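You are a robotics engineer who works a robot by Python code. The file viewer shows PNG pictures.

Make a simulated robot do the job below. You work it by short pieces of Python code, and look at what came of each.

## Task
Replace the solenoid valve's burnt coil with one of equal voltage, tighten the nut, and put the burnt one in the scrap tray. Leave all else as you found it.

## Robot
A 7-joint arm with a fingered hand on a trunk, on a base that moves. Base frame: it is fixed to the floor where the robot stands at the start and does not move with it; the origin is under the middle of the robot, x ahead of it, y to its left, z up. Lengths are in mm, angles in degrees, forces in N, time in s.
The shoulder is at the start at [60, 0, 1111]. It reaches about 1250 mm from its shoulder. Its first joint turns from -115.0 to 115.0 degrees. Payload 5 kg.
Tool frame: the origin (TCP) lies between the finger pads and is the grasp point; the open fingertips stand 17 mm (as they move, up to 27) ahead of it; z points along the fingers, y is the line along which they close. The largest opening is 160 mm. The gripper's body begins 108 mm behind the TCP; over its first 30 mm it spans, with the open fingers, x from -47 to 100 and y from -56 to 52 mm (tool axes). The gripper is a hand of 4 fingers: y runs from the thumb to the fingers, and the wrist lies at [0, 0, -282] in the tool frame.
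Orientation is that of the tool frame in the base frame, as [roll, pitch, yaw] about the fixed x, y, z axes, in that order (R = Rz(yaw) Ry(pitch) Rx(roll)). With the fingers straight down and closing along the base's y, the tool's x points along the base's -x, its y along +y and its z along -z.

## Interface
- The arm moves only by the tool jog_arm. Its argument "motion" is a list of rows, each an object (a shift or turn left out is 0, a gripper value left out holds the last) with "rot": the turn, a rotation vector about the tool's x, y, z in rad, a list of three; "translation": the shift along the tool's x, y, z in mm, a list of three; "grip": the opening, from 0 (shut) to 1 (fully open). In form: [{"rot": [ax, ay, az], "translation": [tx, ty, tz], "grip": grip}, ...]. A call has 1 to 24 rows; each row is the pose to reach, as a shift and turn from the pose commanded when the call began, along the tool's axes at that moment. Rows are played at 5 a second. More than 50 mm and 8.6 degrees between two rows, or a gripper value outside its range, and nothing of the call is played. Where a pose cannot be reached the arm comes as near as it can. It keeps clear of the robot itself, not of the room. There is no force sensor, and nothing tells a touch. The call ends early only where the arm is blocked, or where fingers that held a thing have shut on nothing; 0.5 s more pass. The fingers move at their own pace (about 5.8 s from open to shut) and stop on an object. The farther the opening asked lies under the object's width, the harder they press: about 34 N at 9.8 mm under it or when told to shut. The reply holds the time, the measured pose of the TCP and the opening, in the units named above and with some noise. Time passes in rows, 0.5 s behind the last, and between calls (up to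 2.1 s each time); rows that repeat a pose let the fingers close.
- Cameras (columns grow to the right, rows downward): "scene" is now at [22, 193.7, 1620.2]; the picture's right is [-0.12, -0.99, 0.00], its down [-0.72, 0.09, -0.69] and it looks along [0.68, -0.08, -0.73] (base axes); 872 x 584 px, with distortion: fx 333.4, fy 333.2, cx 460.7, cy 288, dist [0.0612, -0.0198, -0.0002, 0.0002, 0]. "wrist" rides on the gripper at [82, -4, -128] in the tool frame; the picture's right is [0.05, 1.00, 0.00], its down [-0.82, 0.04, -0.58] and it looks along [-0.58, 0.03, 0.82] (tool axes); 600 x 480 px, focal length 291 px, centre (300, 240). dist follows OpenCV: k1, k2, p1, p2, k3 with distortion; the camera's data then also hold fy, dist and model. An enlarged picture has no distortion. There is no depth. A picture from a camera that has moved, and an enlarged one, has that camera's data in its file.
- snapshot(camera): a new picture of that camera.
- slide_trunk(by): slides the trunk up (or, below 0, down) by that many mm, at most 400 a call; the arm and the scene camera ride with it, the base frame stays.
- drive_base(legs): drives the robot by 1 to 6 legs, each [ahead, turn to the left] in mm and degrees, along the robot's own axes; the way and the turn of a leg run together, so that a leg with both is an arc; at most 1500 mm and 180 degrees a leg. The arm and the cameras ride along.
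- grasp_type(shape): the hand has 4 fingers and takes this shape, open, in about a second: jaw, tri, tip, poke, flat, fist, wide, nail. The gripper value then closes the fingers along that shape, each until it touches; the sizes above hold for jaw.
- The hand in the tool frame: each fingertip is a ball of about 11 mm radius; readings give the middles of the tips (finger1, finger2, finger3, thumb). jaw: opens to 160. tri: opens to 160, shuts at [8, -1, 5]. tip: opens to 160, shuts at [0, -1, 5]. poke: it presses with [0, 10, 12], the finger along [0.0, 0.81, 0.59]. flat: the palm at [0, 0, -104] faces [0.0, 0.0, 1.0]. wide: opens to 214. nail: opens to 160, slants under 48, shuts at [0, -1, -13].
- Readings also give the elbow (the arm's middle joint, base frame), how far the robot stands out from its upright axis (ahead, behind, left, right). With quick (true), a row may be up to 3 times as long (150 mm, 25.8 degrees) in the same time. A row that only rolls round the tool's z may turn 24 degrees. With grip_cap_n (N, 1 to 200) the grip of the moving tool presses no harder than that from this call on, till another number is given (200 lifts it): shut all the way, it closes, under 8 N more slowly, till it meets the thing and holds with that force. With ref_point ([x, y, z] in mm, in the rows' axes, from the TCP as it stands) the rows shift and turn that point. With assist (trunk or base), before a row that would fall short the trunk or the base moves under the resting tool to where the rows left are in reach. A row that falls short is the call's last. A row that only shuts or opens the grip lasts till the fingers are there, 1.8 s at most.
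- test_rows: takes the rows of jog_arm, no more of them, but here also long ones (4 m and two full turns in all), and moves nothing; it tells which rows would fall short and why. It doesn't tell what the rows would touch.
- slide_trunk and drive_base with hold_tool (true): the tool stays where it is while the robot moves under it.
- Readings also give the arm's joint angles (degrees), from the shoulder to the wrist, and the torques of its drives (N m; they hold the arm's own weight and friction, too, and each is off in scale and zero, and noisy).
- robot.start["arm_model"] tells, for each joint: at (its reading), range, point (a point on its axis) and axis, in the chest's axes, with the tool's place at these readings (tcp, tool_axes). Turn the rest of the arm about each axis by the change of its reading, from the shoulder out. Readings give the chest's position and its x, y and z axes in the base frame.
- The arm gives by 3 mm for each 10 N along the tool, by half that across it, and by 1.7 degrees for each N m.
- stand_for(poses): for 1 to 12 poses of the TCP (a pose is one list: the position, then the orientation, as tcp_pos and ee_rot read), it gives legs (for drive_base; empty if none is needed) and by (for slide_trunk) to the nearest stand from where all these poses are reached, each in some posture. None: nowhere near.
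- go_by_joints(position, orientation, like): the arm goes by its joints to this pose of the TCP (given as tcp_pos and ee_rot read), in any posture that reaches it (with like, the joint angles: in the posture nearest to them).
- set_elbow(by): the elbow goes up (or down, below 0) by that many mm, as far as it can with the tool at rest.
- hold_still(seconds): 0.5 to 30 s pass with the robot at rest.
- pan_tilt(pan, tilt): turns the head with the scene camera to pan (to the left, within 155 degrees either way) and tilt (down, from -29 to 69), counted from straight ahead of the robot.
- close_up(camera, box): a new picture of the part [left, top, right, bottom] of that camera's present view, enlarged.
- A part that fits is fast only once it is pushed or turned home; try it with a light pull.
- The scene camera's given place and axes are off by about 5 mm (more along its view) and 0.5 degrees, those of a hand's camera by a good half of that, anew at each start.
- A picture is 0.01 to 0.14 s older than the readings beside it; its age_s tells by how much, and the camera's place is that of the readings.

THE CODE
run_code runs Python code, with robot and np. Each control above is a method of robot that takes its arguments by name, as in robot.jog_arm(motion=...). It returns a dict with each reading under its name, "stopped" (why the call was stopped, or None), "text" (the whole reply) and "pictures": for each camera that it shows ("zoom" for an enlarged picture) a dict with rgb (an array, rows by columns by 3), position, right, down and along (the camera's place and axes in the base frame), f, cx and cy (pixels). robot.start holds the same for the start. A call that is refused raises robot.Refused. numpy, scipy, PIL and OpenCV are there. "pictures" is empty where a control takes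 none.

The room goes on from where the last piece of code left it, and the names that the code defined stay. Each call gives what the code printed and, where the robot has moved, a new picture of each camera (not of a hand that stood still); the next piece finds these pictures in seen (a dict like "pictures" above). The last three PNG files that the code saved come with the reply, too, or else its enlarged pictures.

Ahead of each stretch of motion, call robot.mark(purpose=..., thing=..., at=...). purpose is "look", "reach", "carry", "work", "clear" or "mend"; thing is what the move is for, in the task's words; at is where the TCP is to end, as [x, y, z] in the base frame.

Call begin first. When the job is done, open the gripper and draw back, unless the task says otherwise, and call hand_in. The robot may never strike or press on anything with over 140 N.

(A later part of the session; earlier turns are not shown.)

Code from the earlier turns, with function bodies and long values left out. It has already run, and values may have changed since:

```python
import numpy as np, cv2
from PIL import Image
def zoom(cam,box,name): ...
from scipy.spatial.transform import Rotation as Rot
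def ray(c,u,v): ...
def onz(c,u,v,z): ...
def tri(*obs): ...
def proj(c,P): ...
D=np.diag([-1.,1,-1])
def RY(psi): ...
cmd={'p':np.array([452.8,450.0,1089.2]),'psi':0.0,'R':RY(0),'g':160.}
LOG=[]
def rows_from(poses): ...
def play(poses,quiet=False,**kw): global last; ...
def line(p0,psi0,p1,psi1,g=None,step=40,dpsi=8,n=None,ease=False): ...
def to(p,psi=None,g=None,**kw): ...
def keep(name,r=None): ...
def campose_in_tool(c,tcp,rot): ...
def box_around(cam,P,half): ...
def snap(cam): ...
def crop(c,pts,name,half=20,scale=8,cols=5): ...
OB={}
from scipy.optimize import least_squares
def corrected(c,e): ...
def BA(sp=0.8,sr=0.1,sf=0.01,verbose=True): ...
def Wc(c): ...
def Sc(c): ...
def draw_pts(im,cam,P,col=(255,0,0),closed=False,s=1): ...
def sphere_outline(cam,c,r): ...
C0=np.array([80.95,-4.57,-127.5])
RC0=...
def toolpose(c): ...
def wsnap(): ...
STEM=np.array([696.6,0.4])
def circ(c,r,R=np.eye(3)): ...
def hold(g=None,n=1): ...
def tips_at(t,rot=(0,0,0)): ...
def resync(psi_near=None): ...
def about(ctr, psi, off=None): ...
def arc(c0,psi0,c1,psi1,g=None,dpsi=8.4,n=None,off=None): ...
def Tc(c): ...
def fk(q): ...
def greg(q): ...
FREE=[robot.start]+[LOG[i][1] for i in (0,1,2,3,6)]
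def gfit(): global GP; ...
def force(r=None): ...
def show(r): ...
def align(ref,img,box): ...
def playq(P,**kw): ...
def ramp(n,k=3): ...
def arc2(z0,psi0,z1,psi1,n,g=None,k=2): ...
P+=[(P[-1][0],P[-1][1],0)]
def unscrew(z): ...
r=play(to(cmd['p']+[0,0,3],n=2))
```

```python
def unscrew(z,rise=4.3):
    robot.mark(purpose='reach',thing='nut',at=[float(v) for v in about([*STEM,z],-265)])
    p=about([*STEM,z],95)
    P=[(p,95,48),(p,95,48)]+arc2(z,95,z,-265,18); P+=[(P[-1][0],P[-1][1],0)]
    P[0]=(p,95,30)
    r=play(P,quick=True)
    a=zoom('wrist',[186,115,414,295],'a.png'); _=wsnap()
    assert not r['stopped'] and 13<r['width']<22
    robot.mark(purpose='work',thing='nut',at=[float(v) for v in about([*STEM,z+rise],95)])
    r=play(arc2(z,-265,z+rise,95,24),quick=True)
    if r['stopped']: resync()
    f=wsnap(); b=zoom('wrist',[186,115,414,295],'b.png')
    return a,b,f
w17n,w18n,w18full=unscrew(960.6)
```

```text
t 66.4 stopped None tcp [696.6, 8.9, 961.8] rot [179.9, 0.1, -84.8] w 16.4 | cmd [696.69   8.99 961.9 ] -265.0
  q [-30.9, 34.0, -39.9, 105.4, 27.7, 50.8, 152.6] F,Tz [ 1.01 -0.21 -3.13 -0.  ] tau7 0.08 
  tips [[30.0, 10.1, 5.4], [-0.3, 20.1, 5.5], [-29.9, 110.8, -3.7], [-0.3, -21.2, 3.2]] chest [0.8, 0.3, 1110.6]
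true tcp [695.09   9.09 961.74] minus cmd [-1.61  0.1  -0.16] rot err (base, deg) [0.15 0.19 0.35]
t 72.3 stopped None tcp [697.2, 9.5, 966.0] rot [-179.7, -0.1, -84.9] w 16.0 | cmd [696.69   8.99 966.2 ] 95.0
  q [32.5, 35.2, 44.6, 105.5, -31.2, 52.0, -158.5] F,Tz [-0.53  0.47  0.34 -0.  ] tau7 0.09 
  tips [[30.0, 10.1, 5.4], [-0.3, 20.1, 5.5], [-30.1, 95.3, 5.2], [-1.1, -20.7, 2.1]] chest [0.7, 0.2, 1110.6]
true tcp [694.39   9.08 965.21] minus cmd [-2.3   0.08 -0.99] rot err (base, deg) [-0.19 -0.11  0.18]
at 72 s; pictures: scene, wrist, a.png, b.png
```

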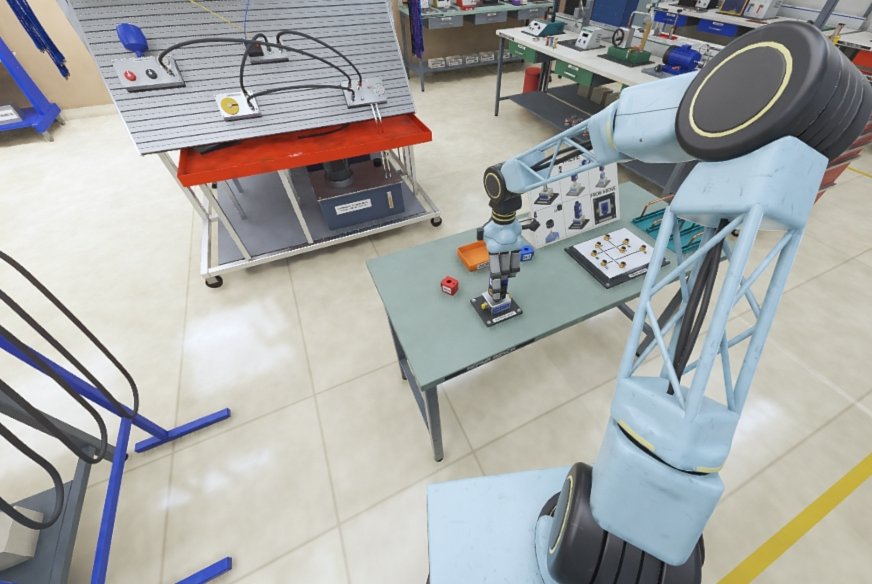

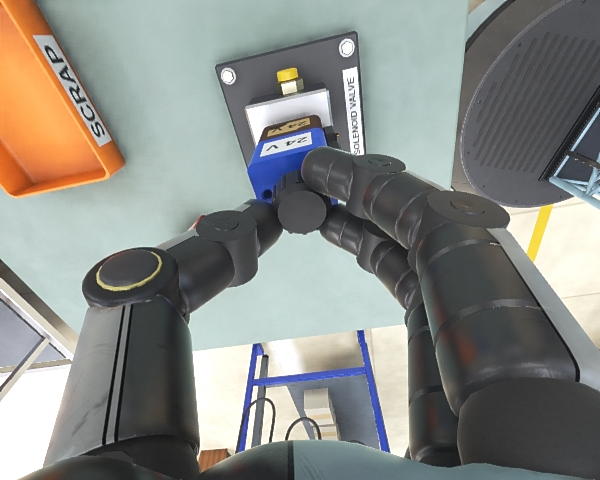

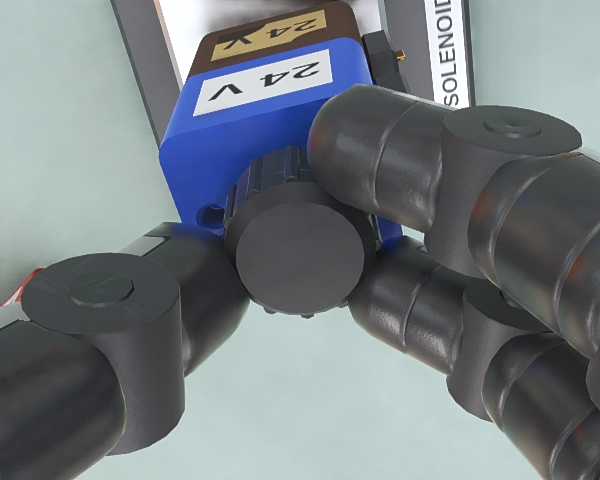

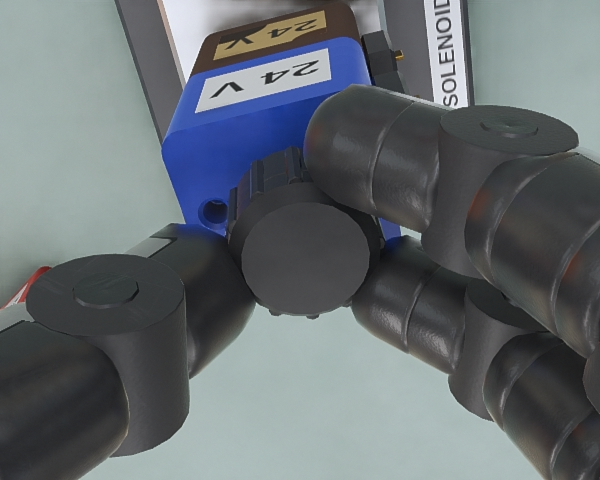

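```python
from scipy.interpolate import PchipInterpolator
def path(wps,g=None,step=40,dpsi=8.4,s0=8,s1=6,acc=10,rad=25):
    """rounded polyline through waypoints [(p,psi)], slow at both ends"""
    Q=[np.array([*cmd['p'],cmd['psi']])]+[np.array([*p,s],float) for p,s in wps]
    pts=[Q[0]]
    for i in range(1,len(Q)-1):
        a,b,c=Q[i-1:i+2];la=np.linalg.norm((b-a)[:3]);lc=np.linalg.norm((c-b)[:3])
        u=b+(a-b)*min(rad/la,0.45);v=b+(c-b)*min(rad/lc,0.45)
        pts+=[(1-t)**2*u+2*t*(1-t)*b+t*t*v for t in np.linspace(0,1,12)]
    pts=np.array(pts+[Q[-1]]);d=np.diff(pts,axis=0)
    s=np.concatenate([[0],np.cumsum(np.maximum(np.linalg.norm(d[:,:3],axis=1),np.abs(d[:,3])*step/dpsi))])
    for n in range(1,200):
        v=np.minimum(step,np.minimum(s0+acc*np.arange(n),s1+acc*np.arange(n)[::-1]))
        if v.sum()>=s[-1]: break
    S=np.cumsum(v)*s[-1]/v.sum()
    X=np.stack([np.interp(S,s,pts[:,k]) for k in range(4)],1)
    return [(x[:3],x[3],g) for x in X]
NUTP=np.array([723.,-149.])
pe=about([*NUTP,818.5],95)
robot.mark(purpose='carry',thing='nut',at=[float(v) for v in pe])
r=play(to(cmd['p']+[0,0,12],n=3))
assert force()[2]>-5 and not r['stopped']
P=path([(about([*STEM,995],95),95),(about([*NUTP,975],95),95),(pe,95)])
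print(len(P)); r=play(P)
w19full=wsnap(); w19n=zoom('wrist',[186,115,414,295],'a.png')
s19=zoom('scene',[468,266,528,330],'b.png')
s19b=zoom('scene',box_around(snap('scene'),[*NUTP,820],25),'c.png')
```

```text
t 73.2 stopped None tcp [697.3, 7.7, 978.7] rot [-179.7, -0.1, -84.9] w 16.0 | cmd [696.69   8.99 978.2 ] 95.0
  q [33.0, 34.4, 45.2, 105.0, -30.4, 53.1, -159.1] F,Tz [-0.18  0.1  -0.74 -0.05] tau7 0.03 
  tips [[30.0, 10.1, 5.4], [-0.3, 20.1, 5.5], [-30.1, 95.3, 5.2], [-1.1, -20.7, 2.1]] chest [0.6, 0.2, 1110.6]
12
t 76.1 stopped None tcp [723.7, -141.2, 819.4] rot [180.0, 0.2, -84.9] w 16.2 | cmd [ 723.09 -140.41  819.8 ] 95.0
  q [42.1, 51.6, 42.5, 101.0, -46.6, 46.6, -161.7] F,Tz [-0.33  0.19 -0.47  0.01] tau7 0.09 
  tips [[30.0, 10.1, 5.4], [-0.3, 20.1, 5.5], [-30.1, 95.3, 5.2], [-1.1, -20.7, 2.1]] chest [0.5, 0.2, 1110.6]
true tcp [ 722.26 -142.43  819.13] minus cmd [-0.83 -2.03 -0.67] rot err (base, deg) [ 0.02 -0.02  0.13]
at 76 s; pictures: scene, wrist, a.png, b.png, c.png
```

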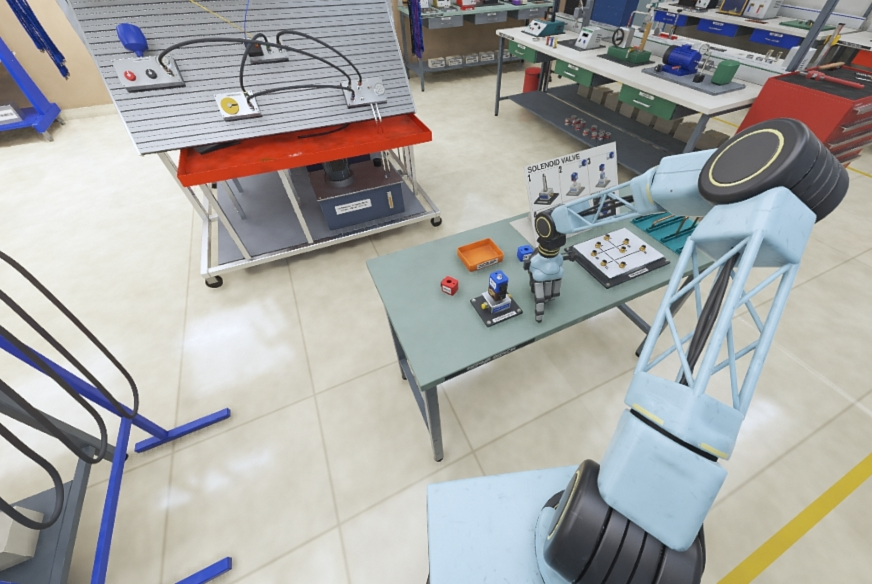

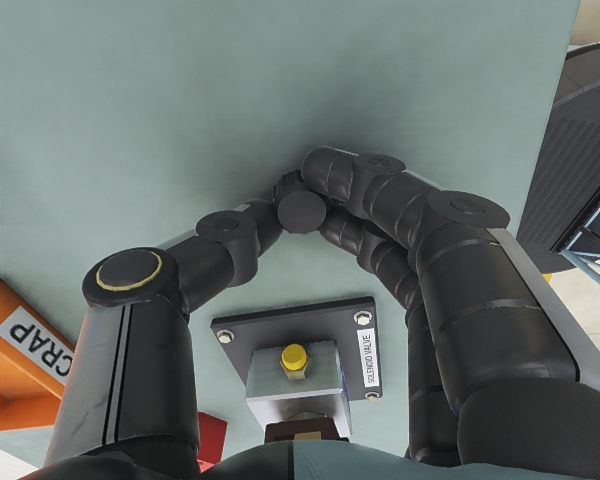

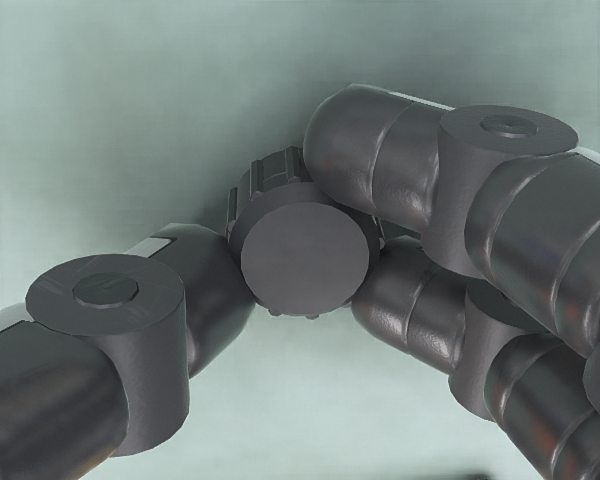

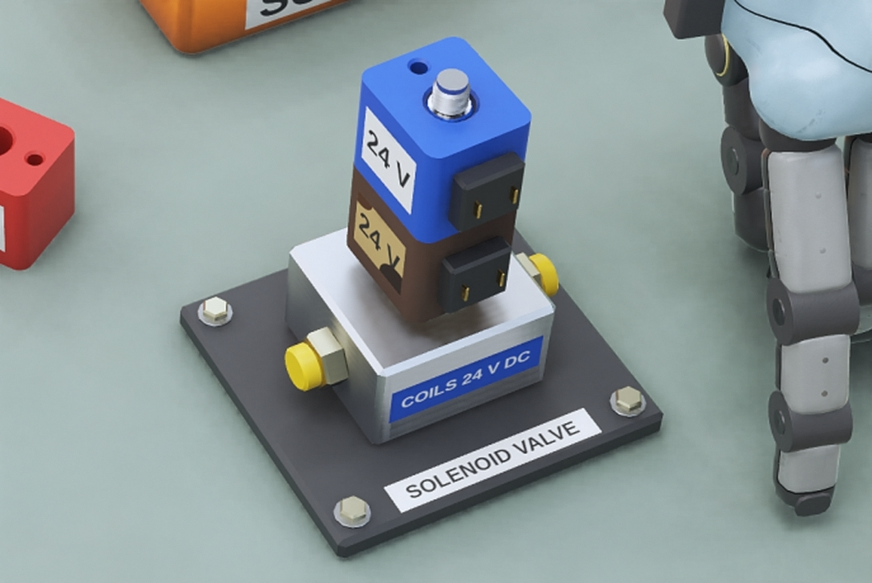

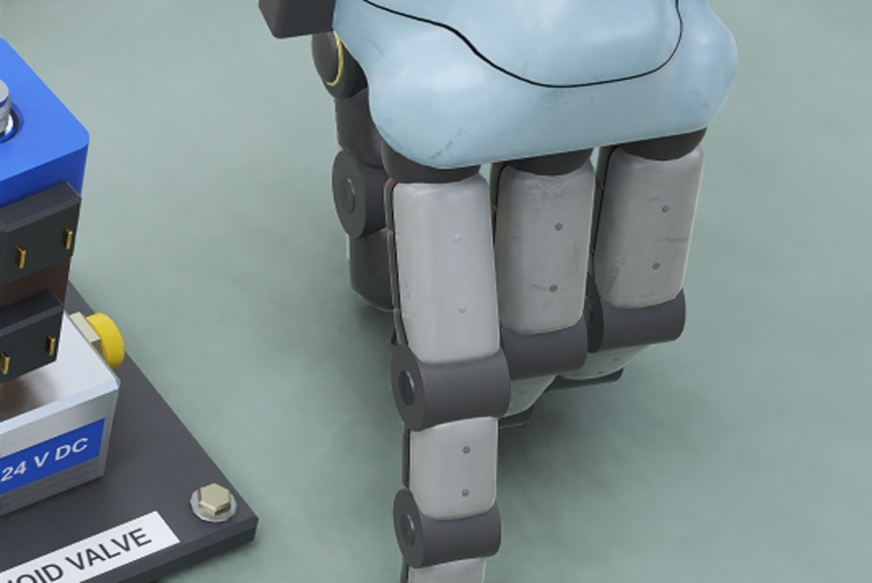

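```python
FREE+= [LOG[-1][1],LOG[-2][1]]; gfit()
w19v=zoom('wrist',[200,285,400,445],'a.png')
r=play(to(cmd['p']+[0,0,-2],n=1))
```

```text
t 76.5 stopped None tcp [723.4, -141.2, 819.2] rot [180.0, 0.1, -84.9] w 16.2 | cmd [ 723.09 -140.41  817.8 ] 95.0
  q [42.1, 51.6, 42.4, 101.1, -46.7, 46.5, -161.6] F,Tz [0.39 0.1  5.96 0.07] tau7 0.15 
  tips [[30.0, 10.1, 5.4], [-0.3, 20.1, 5.5], [-30.1, 95.3, 5.2], [-1.1, -20.7, 2.1]] chest [0.5, 0.2, 1110.6]
at 77 s; pictures: scene, wrist, a.png
```

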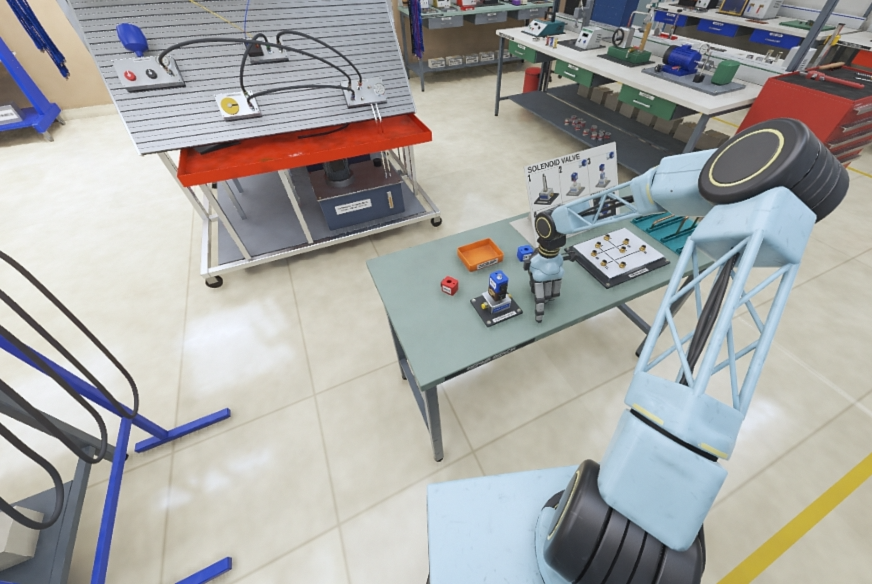

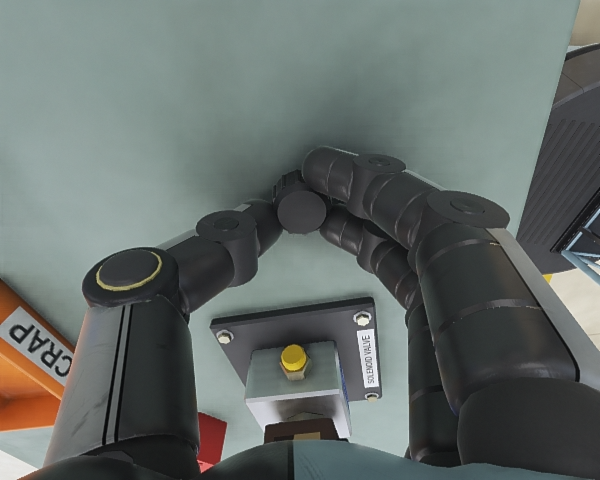

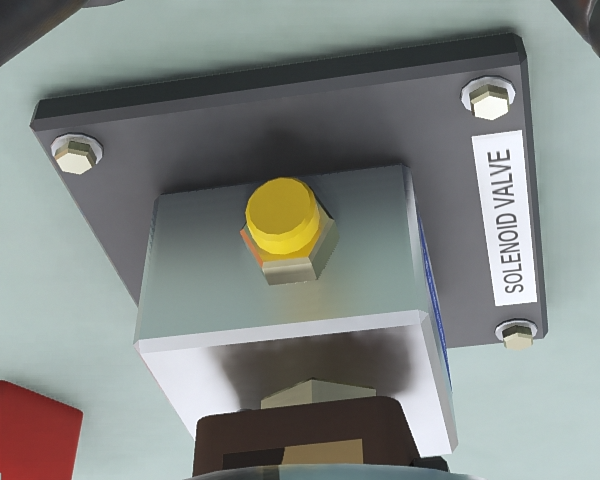

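```python
NUT_CMD=cmd['p']+[0,0,1.8]
robot.mark(purpose='clear',thing='nut',at=[float(v) for v in NUT_CMD+[0,0,150]])
r=play([(NUT_CMD,95,24),(NUT_CMD,95,46)]+line(NUT_CMD,95,NUT_CMD+[0,0,150],80,g=70,n=6,ease=True))
r=robot.grasp_type(shape='tip'); last=r; cmd['g']=160
w20full=wsnap(); w20v=zoom('wrist',box_around(w20full,[697,0,870],110),'t.png')
w20nut=zoom('wrist',box_around(w20full,[*NUTP,815],40),'t.png')
w20s=zoom('wrist',box_around(w20full,[925,-152,830],60),'t.png')
COFF=np.array([2.0,0.0,0])
robot.mark(purpose='reach',thing='upper good coil',at=[float(v) for v in about([*STEM,930],21,COFF)])
P=path([(about([700,-50,1000],40,COFF),40),(about([*STEM,985],21,COFF),21)],g=62,dpsi=5.5,rad=40)
print(len(P)); r=play(P)
w21full=wsnap(); w21v=zoom('wrist',box_around(w21full,[697,0,850],110),'a.png'); w21n=zoom('wrist',box_around(w21full,[697,0,935],55),'b.png')
Image.fromarray(np.hstack([w20full['rgb'],w20v['rgb']])).save('c.png')
```

```text
t 79.4 stopped None tcp [723.9, -138.6, 969.3] rot [179.8, 0.0, -100.1] w 69.3 | cmd [ 723.09 -140.41  969.6 ] 80.0
  q [44.9, 40.0, 47.1, 98.5, -34.3, 57.0, -154.8] F,Tz [ 0.53  0.18 -0.61 -0.04] tau7 0.03 
  tips [[30.1, 45.5, 6.0], [0.2, 45.8, 5.7], [-29.6, 123.4, -15.2], [0.7, -47.5, 4.5]] chest [0.6, 0.1, 1110.5]
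true tcp [ 720.71 -139.91  969.78] minus cmd [-2.38  0.5   0.18] rot err (base, deg) [-0.06  0.28  0.02]
15
t 83.6 stopped None tcp [699.7, 0.3, 986.2] rot [-179.8, 0.2, -159.0] w 61.7 | cmd [700.17   0.52 986.3 ] 21.0
  q [27.5, 31.2, 36.4, 104.2, -23.1, 52.0, -91.7] F,Tz [-0.1  -0.52 -0.19 -0.05] tau7 0.02 
  tips [[29.9, 125.3, -14.2], [0.4, 41.2, 6.2], [-29.6, 123.4, -15.2], [0.5, -44.0, 3.9]] chest [0.5, 0.2, 1110.7]
true tcp [698.58   2.21 986.94] minus cmd [-1.59  1.7   0.64] rot err (base, deg) [-0.1  -0.23  0.12]
at 84 s; pictures: scene, wrist, a.png, b.png, c.png
```

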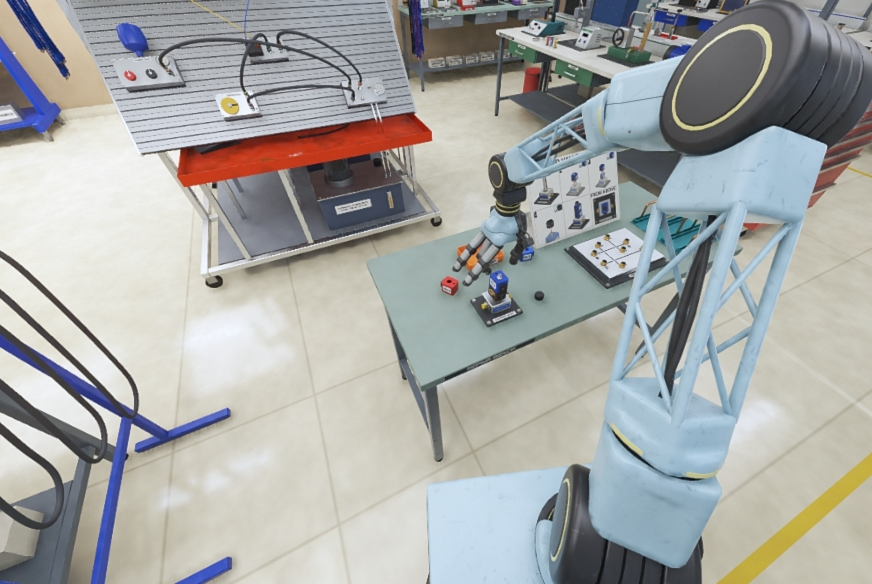

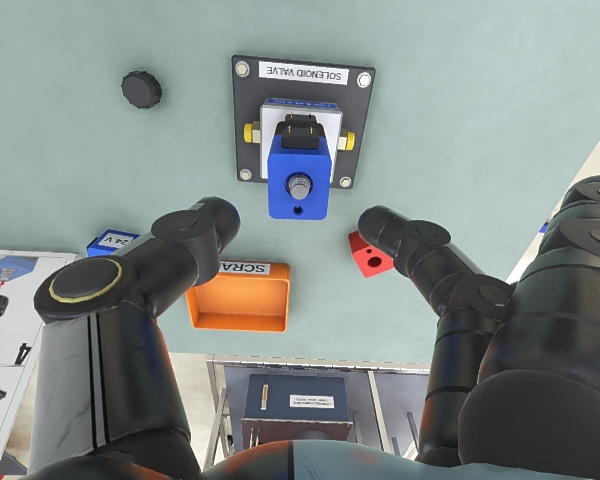

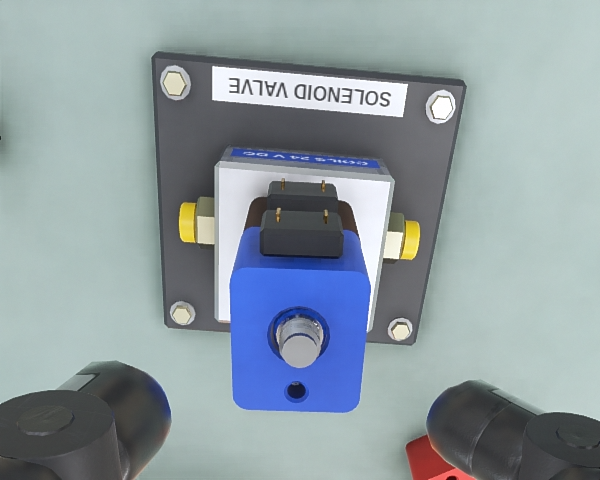

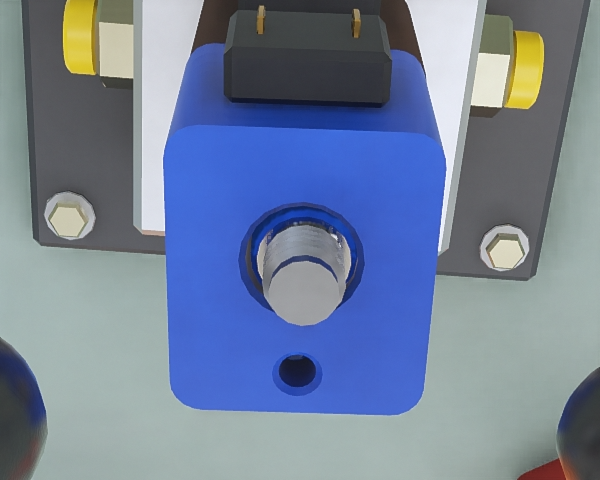

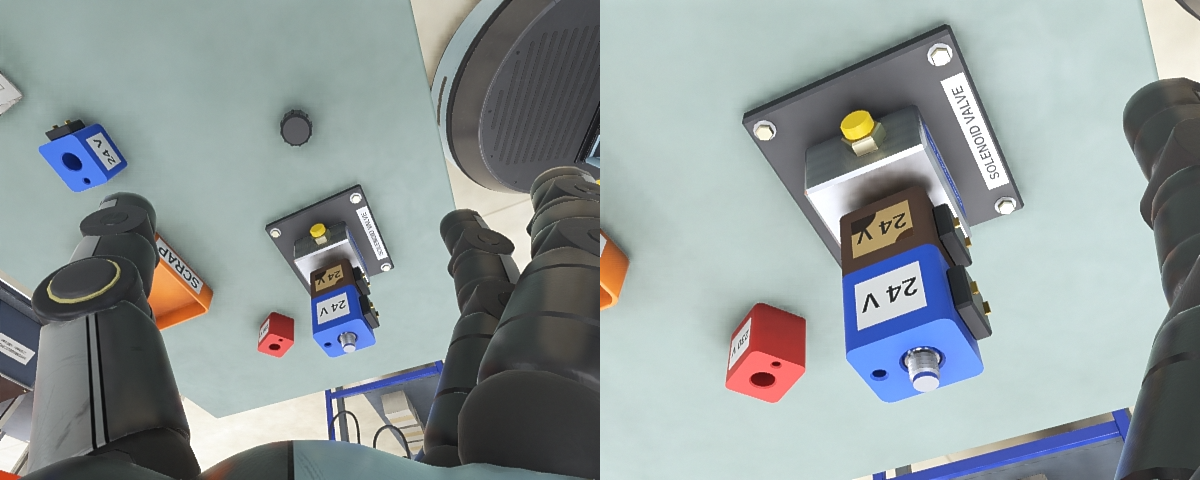

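```python
OB['w21v']=(w21v,'w21',{'Bnr':(173,82),'Bnl':(441.5,107),'Bfr':(181,315),'Bfl':(401,331),'Lnr':(212,66.5),'Lfr':(213,100),'Lnl':(407,84),'Lfl':(403,117)})
OB['w21n']=(w21n,'w21',{'stud':(303,293),'Bfr':(66.5,222),'Bfl':(507,254)})
OB['w20v']=(w20v,'w20',{'Bnr':(341,56),'Bnl':(407,208),'Bfr':(163,132),'Lnr':(363,72),'Lfr':(340,83),'Lnl':(409,183),'Lfl':(389,191),'stud':(326,383),'Rh':(162,380),'Rp':(166,364)})
OB['w19v']=(w19v,'w19',{'Bnr':(490,107),'Bnl':(518,342),'Bfr':(73,163),'Lnr':(521,130),'Lfr':(472,136),'Lnl':(536,302),'Lfl':(495,305)})
OB['w20v'][2].pop('Rp')
ims=[crop(OB[k][0],list(OB[k][2].values()),None,half=14,scale=5,cols=9) for k in ['w21v','w21n','w20v','w19v']]
Image.fromarray(np.vstack(ims)).save('a.png')
Image.fromarray(np.hstack([w20s['rgb'],w20nut['rgb']])).save('b.png')
w21nut=zoom('wrist',box_around(w21full,[*NUTP,815],40),'t.png')
w21t=zoom('wrist',[170,245,310,357],'t.png')
Image.fromarray(np.hstack([w21t['rgb'],w21nut['rgb']])).save('c.png')
Image.fromarray(np.vstack(ims)).save('a.png')
Image.fromarray(np.hstack([w20s['rgb'],w20nut['rgb']])).save('b.png')
```

```text
at 84 s; pictures: c.png, a.png, b.png
```

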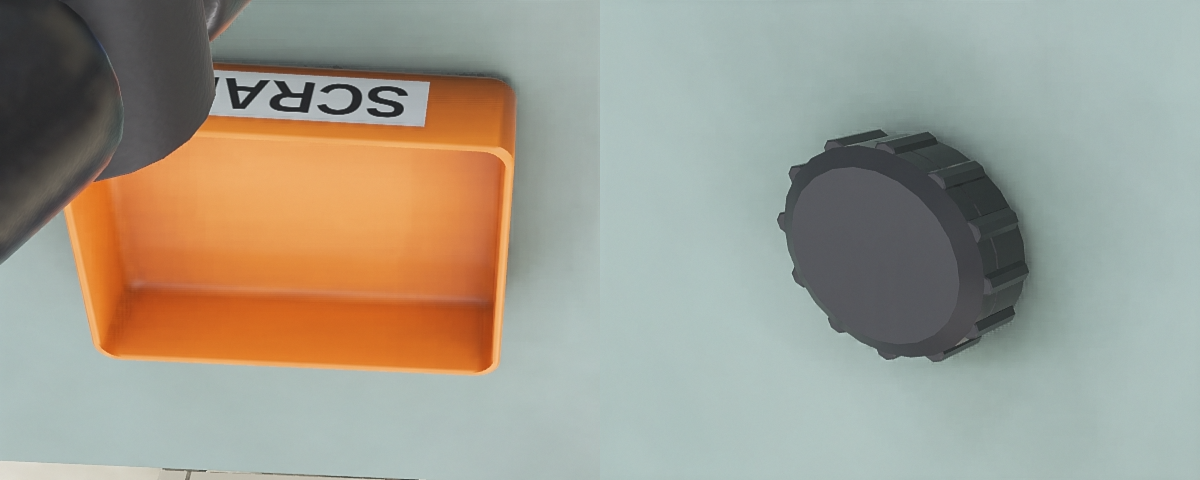

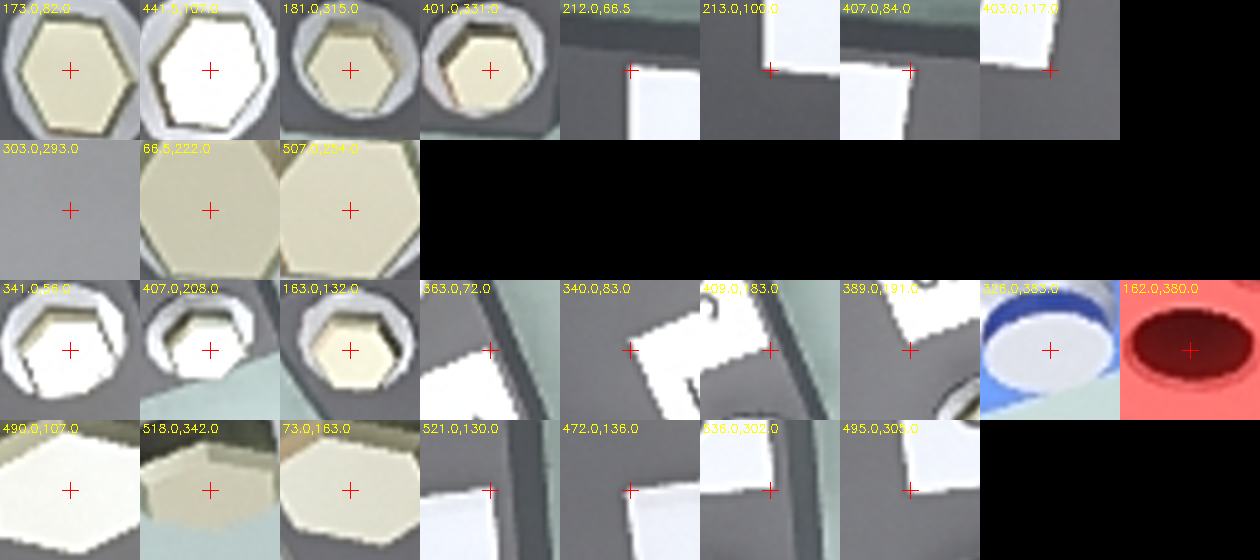

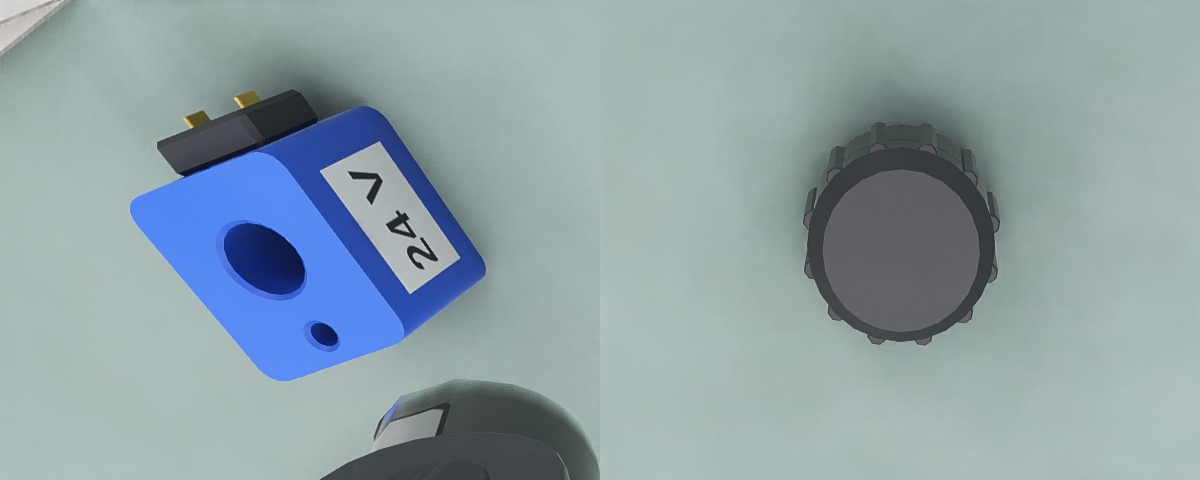

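```python
OB['w21v'][2].update({'Bnr':(173.8,83),'Bnl':(441.4,107.3),'Bfr':(180.8,315.2),'Bfl':(400.7,331.3),'Lnr':(211.8,66),'Lfr':(211.7,99.7),'Lnl':(407.2,83.4),'Lfl':(402.6,116.8)})
OB['w21n'][2].update({'Bfr':(66.7,221.7),'Bfl':(506.8,253.4)})
OB['w20v'][2].update({'Bnr':(340.3,57.7),'Bnl':(406.5,208),'Bfr':(162.7,132.8),'Lnr':(362.5,71.5),'Lfr':(339.3,81.6),'Lnl':(409,182.4),'Lfl':(388.5,190),'stud':(325.5,383.5),'Rh':(162.2,379.7)})
OB['w19v'][2].update({'Bnr':(490.6,108),'Bnl':(518.2,342.5),'Bfr':(72.5,163.5),'Lnr':(521.2,129.3),'Lfr':(471.5,136.2),'Lnl':(536.7,301.5),'Lfl':(494.6,305.4)})
OB['w20s']=(w20s,'w20',{'Stf':(320,169.5),'Sbf':(380.5,141.5),'Sbb':(460.5,258.5),'Stb':(409.5,294),'Sh':(261,260.5),'Sp':(322,336)})
OB['w20nut']=(w20nut,'w20',{'nut2':(301,250.5)}); OB['w21nut']=(w21nut,'w21',{'nut2':(275.5,255.5)})
OB['w21t']=(w21t,'w21',{'Ctl':(424.5,126.5),'Cbl':(429.5,82)})
OB['s19']=(s19,'scene19',{'stud':(453,80),'Bnl':(352.5,505.6),'Bnr':(628.3,396.2),'Bfl':(214.8,305.4)})
ew,es,ep,PT=BA(sp=0.8,sr=0.12)
```

```text
sv1 [0.7 0.2 1.  0.9 0.6 1.  0.8 0.2 0.7 0.4 0.6 0.8]
w1v [0.3 0.3 0.6 0.7 0.6 0.3 0.1]
w1n [0.3 0.2 0.3 0.4 0.8]
w2v [0.2 0.1 0.4 0.6 0.2]
w2n [0.2 0.2 0.3 0.3 0.9 0.2]
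sb2 [0.5 0.5 0.9 0.5 0.6 1.1 1.3]
w1b [1.  1.  0.6 0.3 1.  0.4 1. ]
w2s [0.3 0.3 0.3 0.2]
zr [0.5 0.8 0.3 1.2 0.  0.2]
w1t [0.4 0.6 0.2 0.9 0.  0.1 0.2 0.5 0.  0.2]
z1 [0.3 0.2 0.1 0.3]
z2 [0.3 0.7 0.4]
S0 [0.1 0.1]
W0 [0.1 0. ]
w3v [0.7 0.3 0.4 0.2 0.1 0.4]
w3n [0.2 0.7 0.4 0.2]
w21v [0.3 0.1 0.5 0.4 0.3 0.1 0.3 0.2]
w21n [0.2 0.  0.3]
w20v [0.2 0.6 1.2 0.3 0.7 0.4 0.5 0.2 0.1]
w19v [0.2 0.1 0.6 0.3 0.6 0.2 0.4]
w20s [0.7 0.4 0.2 0.2 0.5 0.4]
w20nut [0.1]
w21nut [0.1]
w21t [0.  0.4]
s19 [0.9 0.6 0.4 0.3]
cost 28.77656766941905 ew [ 0.25 -1.44  1.58  0.05  0.09  0.28  0.  ] sd [0.51 1.85 2.61 0.08 0.09 0.11 0.01] 
es [ -4.17  -1.83 -11.38   0.03   0.01  -0.27  -0.  ]
scene [-0.08  0.03  0.04  0.01 -0.01  0.04]
scene19 [-0.03 -0.07 -0.16 -0.    0.01 -0.05]
w0 [ 0.   -0.15 -0.03  0.03 -0.    0.03]
w1 [-0.14 -0.43  0.06 -0.02  0.03  0.02]
w19 [-0.06  0.76  0.79 -0.1   0.08  0.04]
w2 [ 0.93  0.25 -0.35 -0.01  0.01  0.01]
w20 [-0.15  0.23 -0.28  0.02 -0.06 -0.02]
w21 [-0.36 -0.81  0.02  0.07 -0.01 -0.04]
w3 [-0.21  0.05 -0.15  0.02 -0.04 -0.  ]
Bfl [726.   69.  813.7] [0.5 0.5 3.3]
Bfr [762.8 -35.3 813.7] [0.5 0.5 3.3]
Bnl [631.4  35.5 813.7] [0.5 0.5 3.3]
Bnr [667.9 -68.5 813.7] [0.5 0.5 3.3]
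Cbl [875.4  35.3 805.7] [1.2 0.7 3.6]
Cbr [903.9 -44.4 805.4] [4.  1.5 5.4]
Ctl [875.4  35.5 826.7] [1.2 0.7 3.5]
Ctr [904.7 -44.3 825.7] [4.4 1.6 5.6]
Lfl [641.2  23.2 809.6] [0.5 0.5 3.3]
Lfr [667.8 -52.8 809.6] [0.5 0.5 3.3]
Lnl [629.6  19.1 809.7] [0.5 0.5 3.3]
Lnr [656.4 -56.8 809.6] [0.5 0.5 3.3]
Rbb [766.9 141.  806.7] [1.  0.7 3.5]
Rbf [784.4 165.1 807.4] [1.1 0.7 3.5]
Rh [793.9 143.3 838.8] [0.7 0.7 3.3]
Rp [782.3 127.9 838.8] [0.7 0.7 3.3]
Rtb [766.8 140.9 831. ] [0.7 0.7 3.3]
Rtf [784.9 165.  831.1] [0.8 0.7 3.3]
Sbb [ 903.  -139.3  807.4] [0.9 0.8 3.4]
Sbf [ 908.4 -168.9  807.2] [1.  0.8 3.4]
Sh [ 926.8 -153.6  838.8] [1.  0.8 3.3]
Sp [ 923.1 -134.7  838.8] [0.9 0.8 3.3]
Stb [ 903.2 -139.4  831.2] [0.9 0.8 3.3]
Stf [ 908.7 -169.2  831. ] [0.9 0.8 3.3]
Tbb [707.1  25.4 905. ] [0.4 0.4 3.2]
Tbf [678.9  15.4 904.8] [0.4 0.4 3.2]
Tf [981.8 436.8 793.3] [11.8  1.9  9.2]
Tn [452.  251.1 790. ] [1.4 1.8 4.8]
Tp [714.9   6.4 937. ] [0.4 0.4 3.2]
Ttb [707.2  25.4 929.3] [0.4 0.4 3.2]
Ttf [678.7  15.4 929.4] [0.4 0.4 3.2]
card [ 969.6 -209.5  796.3] [2.  1.4 3.7]
nut [696.9   0.2 956.8] [0.4 0.4 3.2]
nut2 [ 722.4 -149.5  819. ] [0.6 0.6 3.3]
stud [696.8   0.4 947.5] [0.5 0.4 3.2]
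at 84 s; pictures: none, as the robot has not moved
```

```python
from scipy.ndimage import map_coordinates, gaussian_filter
def rrect(x0,x1,y0,y1,r,z,ds=1.2):
    P=[]
    cs=[(x1-r,y1-r,0),(x0+r,y1-r,90),(x0+r,y0+r,180),(x1-r,y0+r,270)]
    for cx,cy,a in cs:
        for t in np.radians(np.linspace(a,a+90,10)): P.append([cx+r*np.cos(t),cy+r*np.sin(t),z])
    P=np.array(P+[P[0]]);s=np.concatenate([[0],np.cumsum(np.linalg.norm(np.diff(P,axis=0),axis=1)+1e-9)])
    S=np.arange(0,s[-1],ds); f=lambda S:np.stack([np.interp(S,s,P[:,k]) for k in range(3)],1)
    return f(S),f(S+0.05)
def ring(cx,cy,r,z,n=40):
    t=np.linspace(0,2*np.pi,n,endpoint=False);f=lambda t:np.stack([cx+r*np.cos(t),cy+r*np.sin(t),0*t+z],1)
    return f(t),f(t+0.01)
def cat(L): return np.vstack([l[0] for l in L]),np.vstack([l[1] for l in L])
def edges(cam,A,Bq,rng,thr=2.0):
    im=gaussian_filter(cam['rgb'].astype(float),(0.8,0.8,0)); a=proj(cam,A);t=proj(cam,Bq)-a;t/=np.linalg.norm(t,axis=1)[:,None]+1e-12
    n=np.stack([-t[:,1],t[:,0]],1);s=np.arange(-rng,rng+.01,0.25)
    V=0
    for k in (-1.5,0,1.5):
        X=a[:,None]+n[:,None]*s[None,:,None]+k*t[:,None]
        V=V+np.stack([map_coordinates(im[...,c],[X[...,1],X[...,0]],order=1,mode='nearest') for c in range(3)],-1)/3
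    G=np.linalg.norm(gaussian_filter(V,(0,2,0),order=(0,1,0)),axis=-1)*4
    i=(G*np.exp(-0.5*(s/(0.8*rng))**2)).argmax(1);g=G[np.arange(len(i)),i]
    H,W=im.shape[:2]; ok=(g>thr)&(i>0)&(i<len(s)-1)&(a[:,0]>2)&(a[:,0]<W-3)&(a[:,1]>2)&(a[:,1]<H-3)
    return a+n*s[i][:,None],n,ok
def efit(cams,model,x0,sd,rngs=(10,6,4,2.5,2.5),name=None):
    x=np.array(x0,float);x0=x.copy();sd=np.array(sd,float)
    for rg in rngs:
        E=[edges(c,*model(x),rg) for c in cams]
        def res(x):
            A=model(x)[0]
            return np.concatenate([((proj(c,A)-e)*n).sum(1)[ok] for c,(e,n,ok) in zip(cams,E)]+[(x-x0)/sd])
        x=least_squares(res,x,loss='cauchy',f_scale=max(0.6,rg/4)).x
    rr=res(x)[:-len(x)]
    if name:
        ims=[]
        for c in cams:
            im=cv2.resize(c['rgb'],None,fx=2,fy=2,interpolation=cv2.INTER_CUBIC)
            for u in proj(c,model(x)[0]): cv2.circle(im,tuple(int(v) for v in np.round((u*2+.5)*16)),20,(255,255,0),-1,cv2.LINE_AA,4)
            ims.append(cv2.resize(im,(int(im.shape[1]*800/im.shape[0]),800),interpolation=cv2.INTER_AREA))
        Image.fromarray(np.hstack(ims)).save(name)
    print('fit',x,'inliers %d/%d'%((abs(rr)<1).sum(),len(model(x)[0])*len(cams)),'med',np.median(abs(rr)).round(2))
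    return x
def pose(x): return np.array(x[:3]),Rot.from_euler('xyz',x[3:6],degrees=True).as_matrix()
def placed(M,x):
    p,R=pose(x); return M[0]@R.T+p,M[1]@R.T+p
def coil_shape(x): return placed(cat([rrect(x[6],x[7],-x[8],x[8],x[9],0),ring(0,0,x[10],0),ring(x[12],0,x[11],0,24)]),x)
xs=efit([Wc(w20s)],coil_shape,[926.8,-153.6,838.8,0,0,100.7,-20,26,20,5,9.5,4.1,19],[3,3,.01,.01,.01,3]+[2]*7,name='a.png')
xt=efit([Wc(w21n)],coil_shape,[696.8,0.4,937,0,0,21,*xs[6:]],[3,3,.01,.01,.01,3]+[2]*7,name='b.png')
VYAW=np.degrees(np.arctan2(*(PT['Bfl']+PT['Bfr']-PT['Bnl']-PT['Bnr'])[[1,0]])); Vc=(PT['Bfl']+PT['Bfr']+PT['Bnl']+PT['Bnr'])/4; print(VYAW,Vc)
RV=Rot.from_euler('z',VYAW,degrees=True).as_matrix()
for k in ['Lfl','Lfr','Lnl','Lnr','stud','Tp','Bfl','Bnr']: print(k,RV.T@(PT[k]-Vc*[1,1,0]))
```

```text
Traceback (most recent call last):
  File "code39", line 48, in <module>
    xs=efit([Wc(w20s)],coil_shape,[926.8,-153.6,838.8,0,0,100.7,-20,26,20,5,9.5,4.1,19],[3,3,.01,.01,.01,3]+[2]*7,name='a.png')
  File "code39", line 33, in efit
    x=least_squares(res,x,loss='cauchy',f_scale=max(0.6,rg/4)).x
      ~~~~~~~~~~~~~^^^^^^^^^^^^^^^^^^^^^^^^^^^^^^^^^^^^^^^^^^^
  File "code39", line 32, in res
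    return np.concatenate([((proj(c,A)-e)*n).sum(1)[ok] for c,(e,n,ok) in zip(cams,E)]+[(x-x0)/sd])
                             ~~~~~~~~~^~
ValueError: operands could not be broadcast together with shapes (385,2) (201,2)
at 84 s; pictures: none, as the robot has not moved
```

```python
def seg(a,b,n=20,m=0.04):
    a=np.array(a,float);b=np.array(b,float);t=np.linspace(m,1-m,n)[:,None];return a+(b-a)*t,a+(b-a)*(t+0.002)
def rrect(x0,x1,y0,y1,r,z):
    L=[seg([x0+r,y0,z],[x1-r,y0,z]),seg([x0+r,y1,z],[x1-r,y1,z]),seg([x0,y0+r,z],[x0,y1-r,z]),seg([x1,y0+r,z],[x1,y1-r,z])]
    for cx,cy,a in [(x1-r,y1-r,0),(x0+r,y1-r,90),(x0+r,y0+r,180),(x1-r,y0+r,270)]:
        t=np.radians(np.linspace(a+10,a+80,5));f=lambda t:np.stack([cx+r*np.cos(t),cy+r*np.sin(t),0*t+z],1);L.append((f(t),f(t+.01)))
    return cat(L)
xs=efit([Wc(w20s)],coil_shape,[926.8,-153.6,838.8,0,0,100.7,-20,26,20,5,9.5,4.1,19],[3,3,.01,.01,.01,3]+[2]*7,name='a.png')
xt=efit([Wc(w21n)],coil_shape,[696.8,1.0,937,0,0,21,*xs[6:]],[3,3,.01,.01,.01,3]+[2]*7,name='b.png')
VYAW=np.degrees(np.arctan2(*(PT['Bfl']+PT['Bfr']-PT['Bnl']-PT['Bnr'])[[1,0]])); Vc=(PT['Bfl']+PT['Bfr']+PT['Bnl']+PT['Bnr'])/4; print(VYAW,Vc)
RV=Rot.from_euler('z',VYAW,degrees=True).as_matrix()
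for k in ['Lfl','Lfr','Lnl','Lnr','stud','Tp','Bfl','Bnr']: print(k,RV.T@(PT[k]-Vc*[1,1,0]))
```

```text
fit [ 926.05 -153.64  838.8    -0.     -0.    100.58  -20.01   26.36   20.12
    5.37    9.11    3.65   19.  ] inliers 149/164 med 0.16
fit [697.9    0.91 937.    -0.    -0.    21.78 -20.22  26.24  20.18   5.22
   9.38   2.91  18.59] inliers 158/164 med 0.02
19.383416201126515 [697.01   0.18 813.69]
Lfl [-45.01  40.19 809.6 ]
Lfr [-45.08 -40.25 809.64]
Lnl [-57.27  40.19 809.66]
Lnr [-57.19 -40.24 809.56]
stud [ -0.09   0.22 947.52]
Tp [ 18.93  -0.03 937.03]
Bfl [ 50.14  55.27 813.66]
Bnr [-50.2  -55.12 813.73]
at 84 s; pictures: a.png, b.png
```

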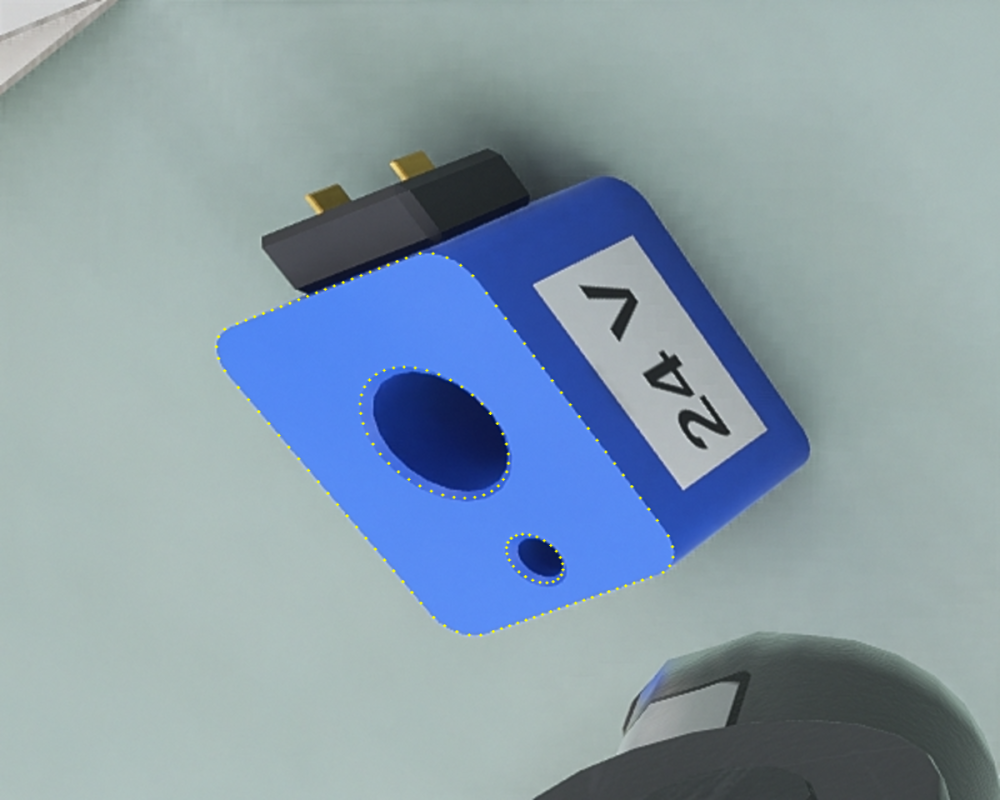

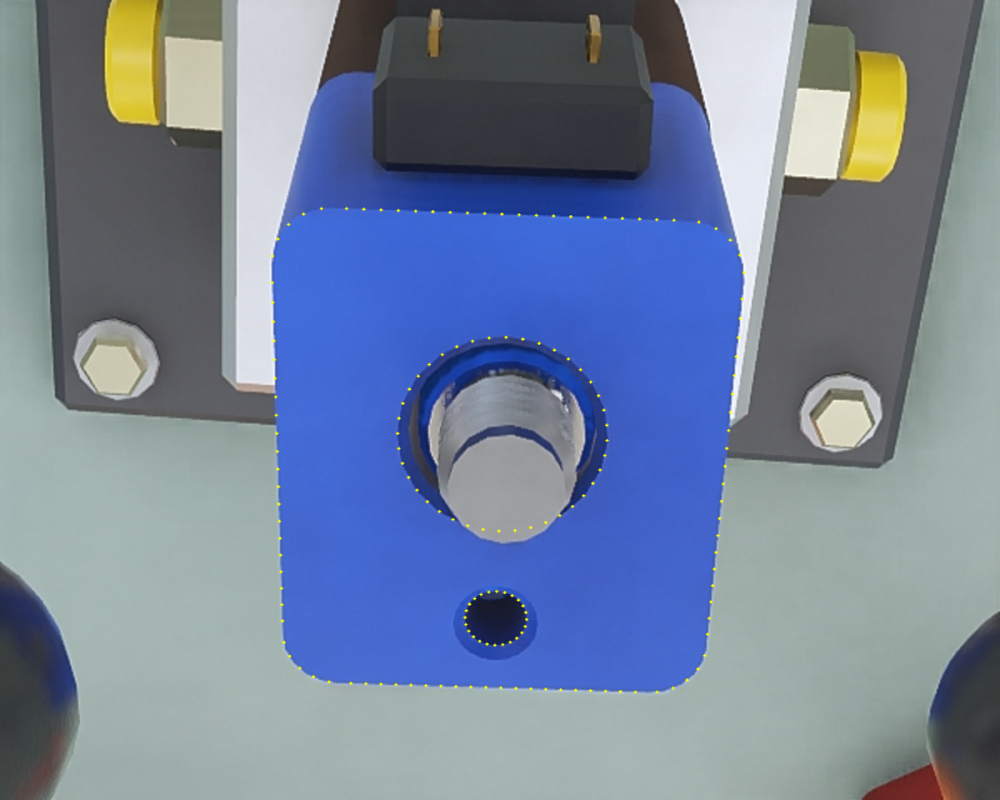

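```python
COIL=cat([rrect(-20,26,-20,20,5,0),ring(0,0,9.3,0),ring(19,0,2.9,-1.0,24)])
def coil_model(x): return placed(COIL,x)
def Cc(c):  # wrist camera placed by the commanded pose
    d=dict(c); d['position']=cmd['p']+cmd['R']@C0; d['right'],d['down'],d['along']=(cmd['R']@RC0).T
    return corrected(d,ew)
def in_tool(x):
    p,R=pose(x); return cmd['R'].T@(p-cmd['p']), Rot.from_matrix(D@cmd['R'].T@R).as_euler('xyz',degrees=True)
p0=onz(Cc(w21n),302,261,937)
xc=efit([Cc(w21n)],coil_model,[*p0,0,0,21.7],[3,3,3,.3,.3,3]); print(in_tool(xc))
STEM=np.array([696.9,0.3])
GOFF=np.array([1.5,-0.3,-9.5])   # coil's top centre in the tool frame when held
psi=xc[5]; pg=xc[:3]-RY(psi)@GOFF; print(pg)
assert abs(pg[2]-928)<3
robot.mark(purpose='reach',thing='upper good coil',at=[float(v) for v in pg])
P=to(pg,psi,g=54,n=5,ease=True); P+=[(pg,psi,0)]
r=play(P)
w22full=wsnap(); HB=[206,140,394,290]; w22n=zoom('wrist',HB,'a.png')
xh=efit([Cc(w22n)],coil_model,[*(cmd['p']+cmd['R']@GOFF),0,0,psi],[3,3,3,3,3,3],name='a.png'); print(in_tool(xh))
```

```text
fit [698.66  -0.97 937.8    0.04   0.03  21.64] inliers 158/164 med 0.01
(array([ 1.94, -0.85, 48.5 ]), array([0.04, 0.03, 0.64]))
[699.94  -0.14 928.3 ]
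t 86.6 stopped None tcp [701.7, -0.5, 927.3] rot [-180.0, 0.0, -158.4] w 35.1 | cmd [699.94  -0.14 928.3 ] 21.64
  q [25.7, 35.4, 33.8, 106.0, -26.4, 46.6, -89.8] F,Tz [ 0.71 -1.76 -3.05 -0.03] tau7 0.05 
  tips [[29.5, 110.1, -3.5], [0.1, 27.8, 5.8], [-30.5, 110.4, -4.0], [0.3, -29.8, 3.1]] chest [0.7, 0.1, 1110.7]
true tcp [698.36   0.48 926.35] minus cmd [-1.58  0.62 -1.96] rot err (base, deg) [ 0.07 -0.    0.02]
fit [698.29  -0.34 939.86  -0.28   0.12  21.38] inliers 154/164 med 0.21
(array([  1.61,   0.42, -11.56]), array([-0.28,  0.12, -0.27]))
at 87 s; pictures: scene, wrist, a.png
```

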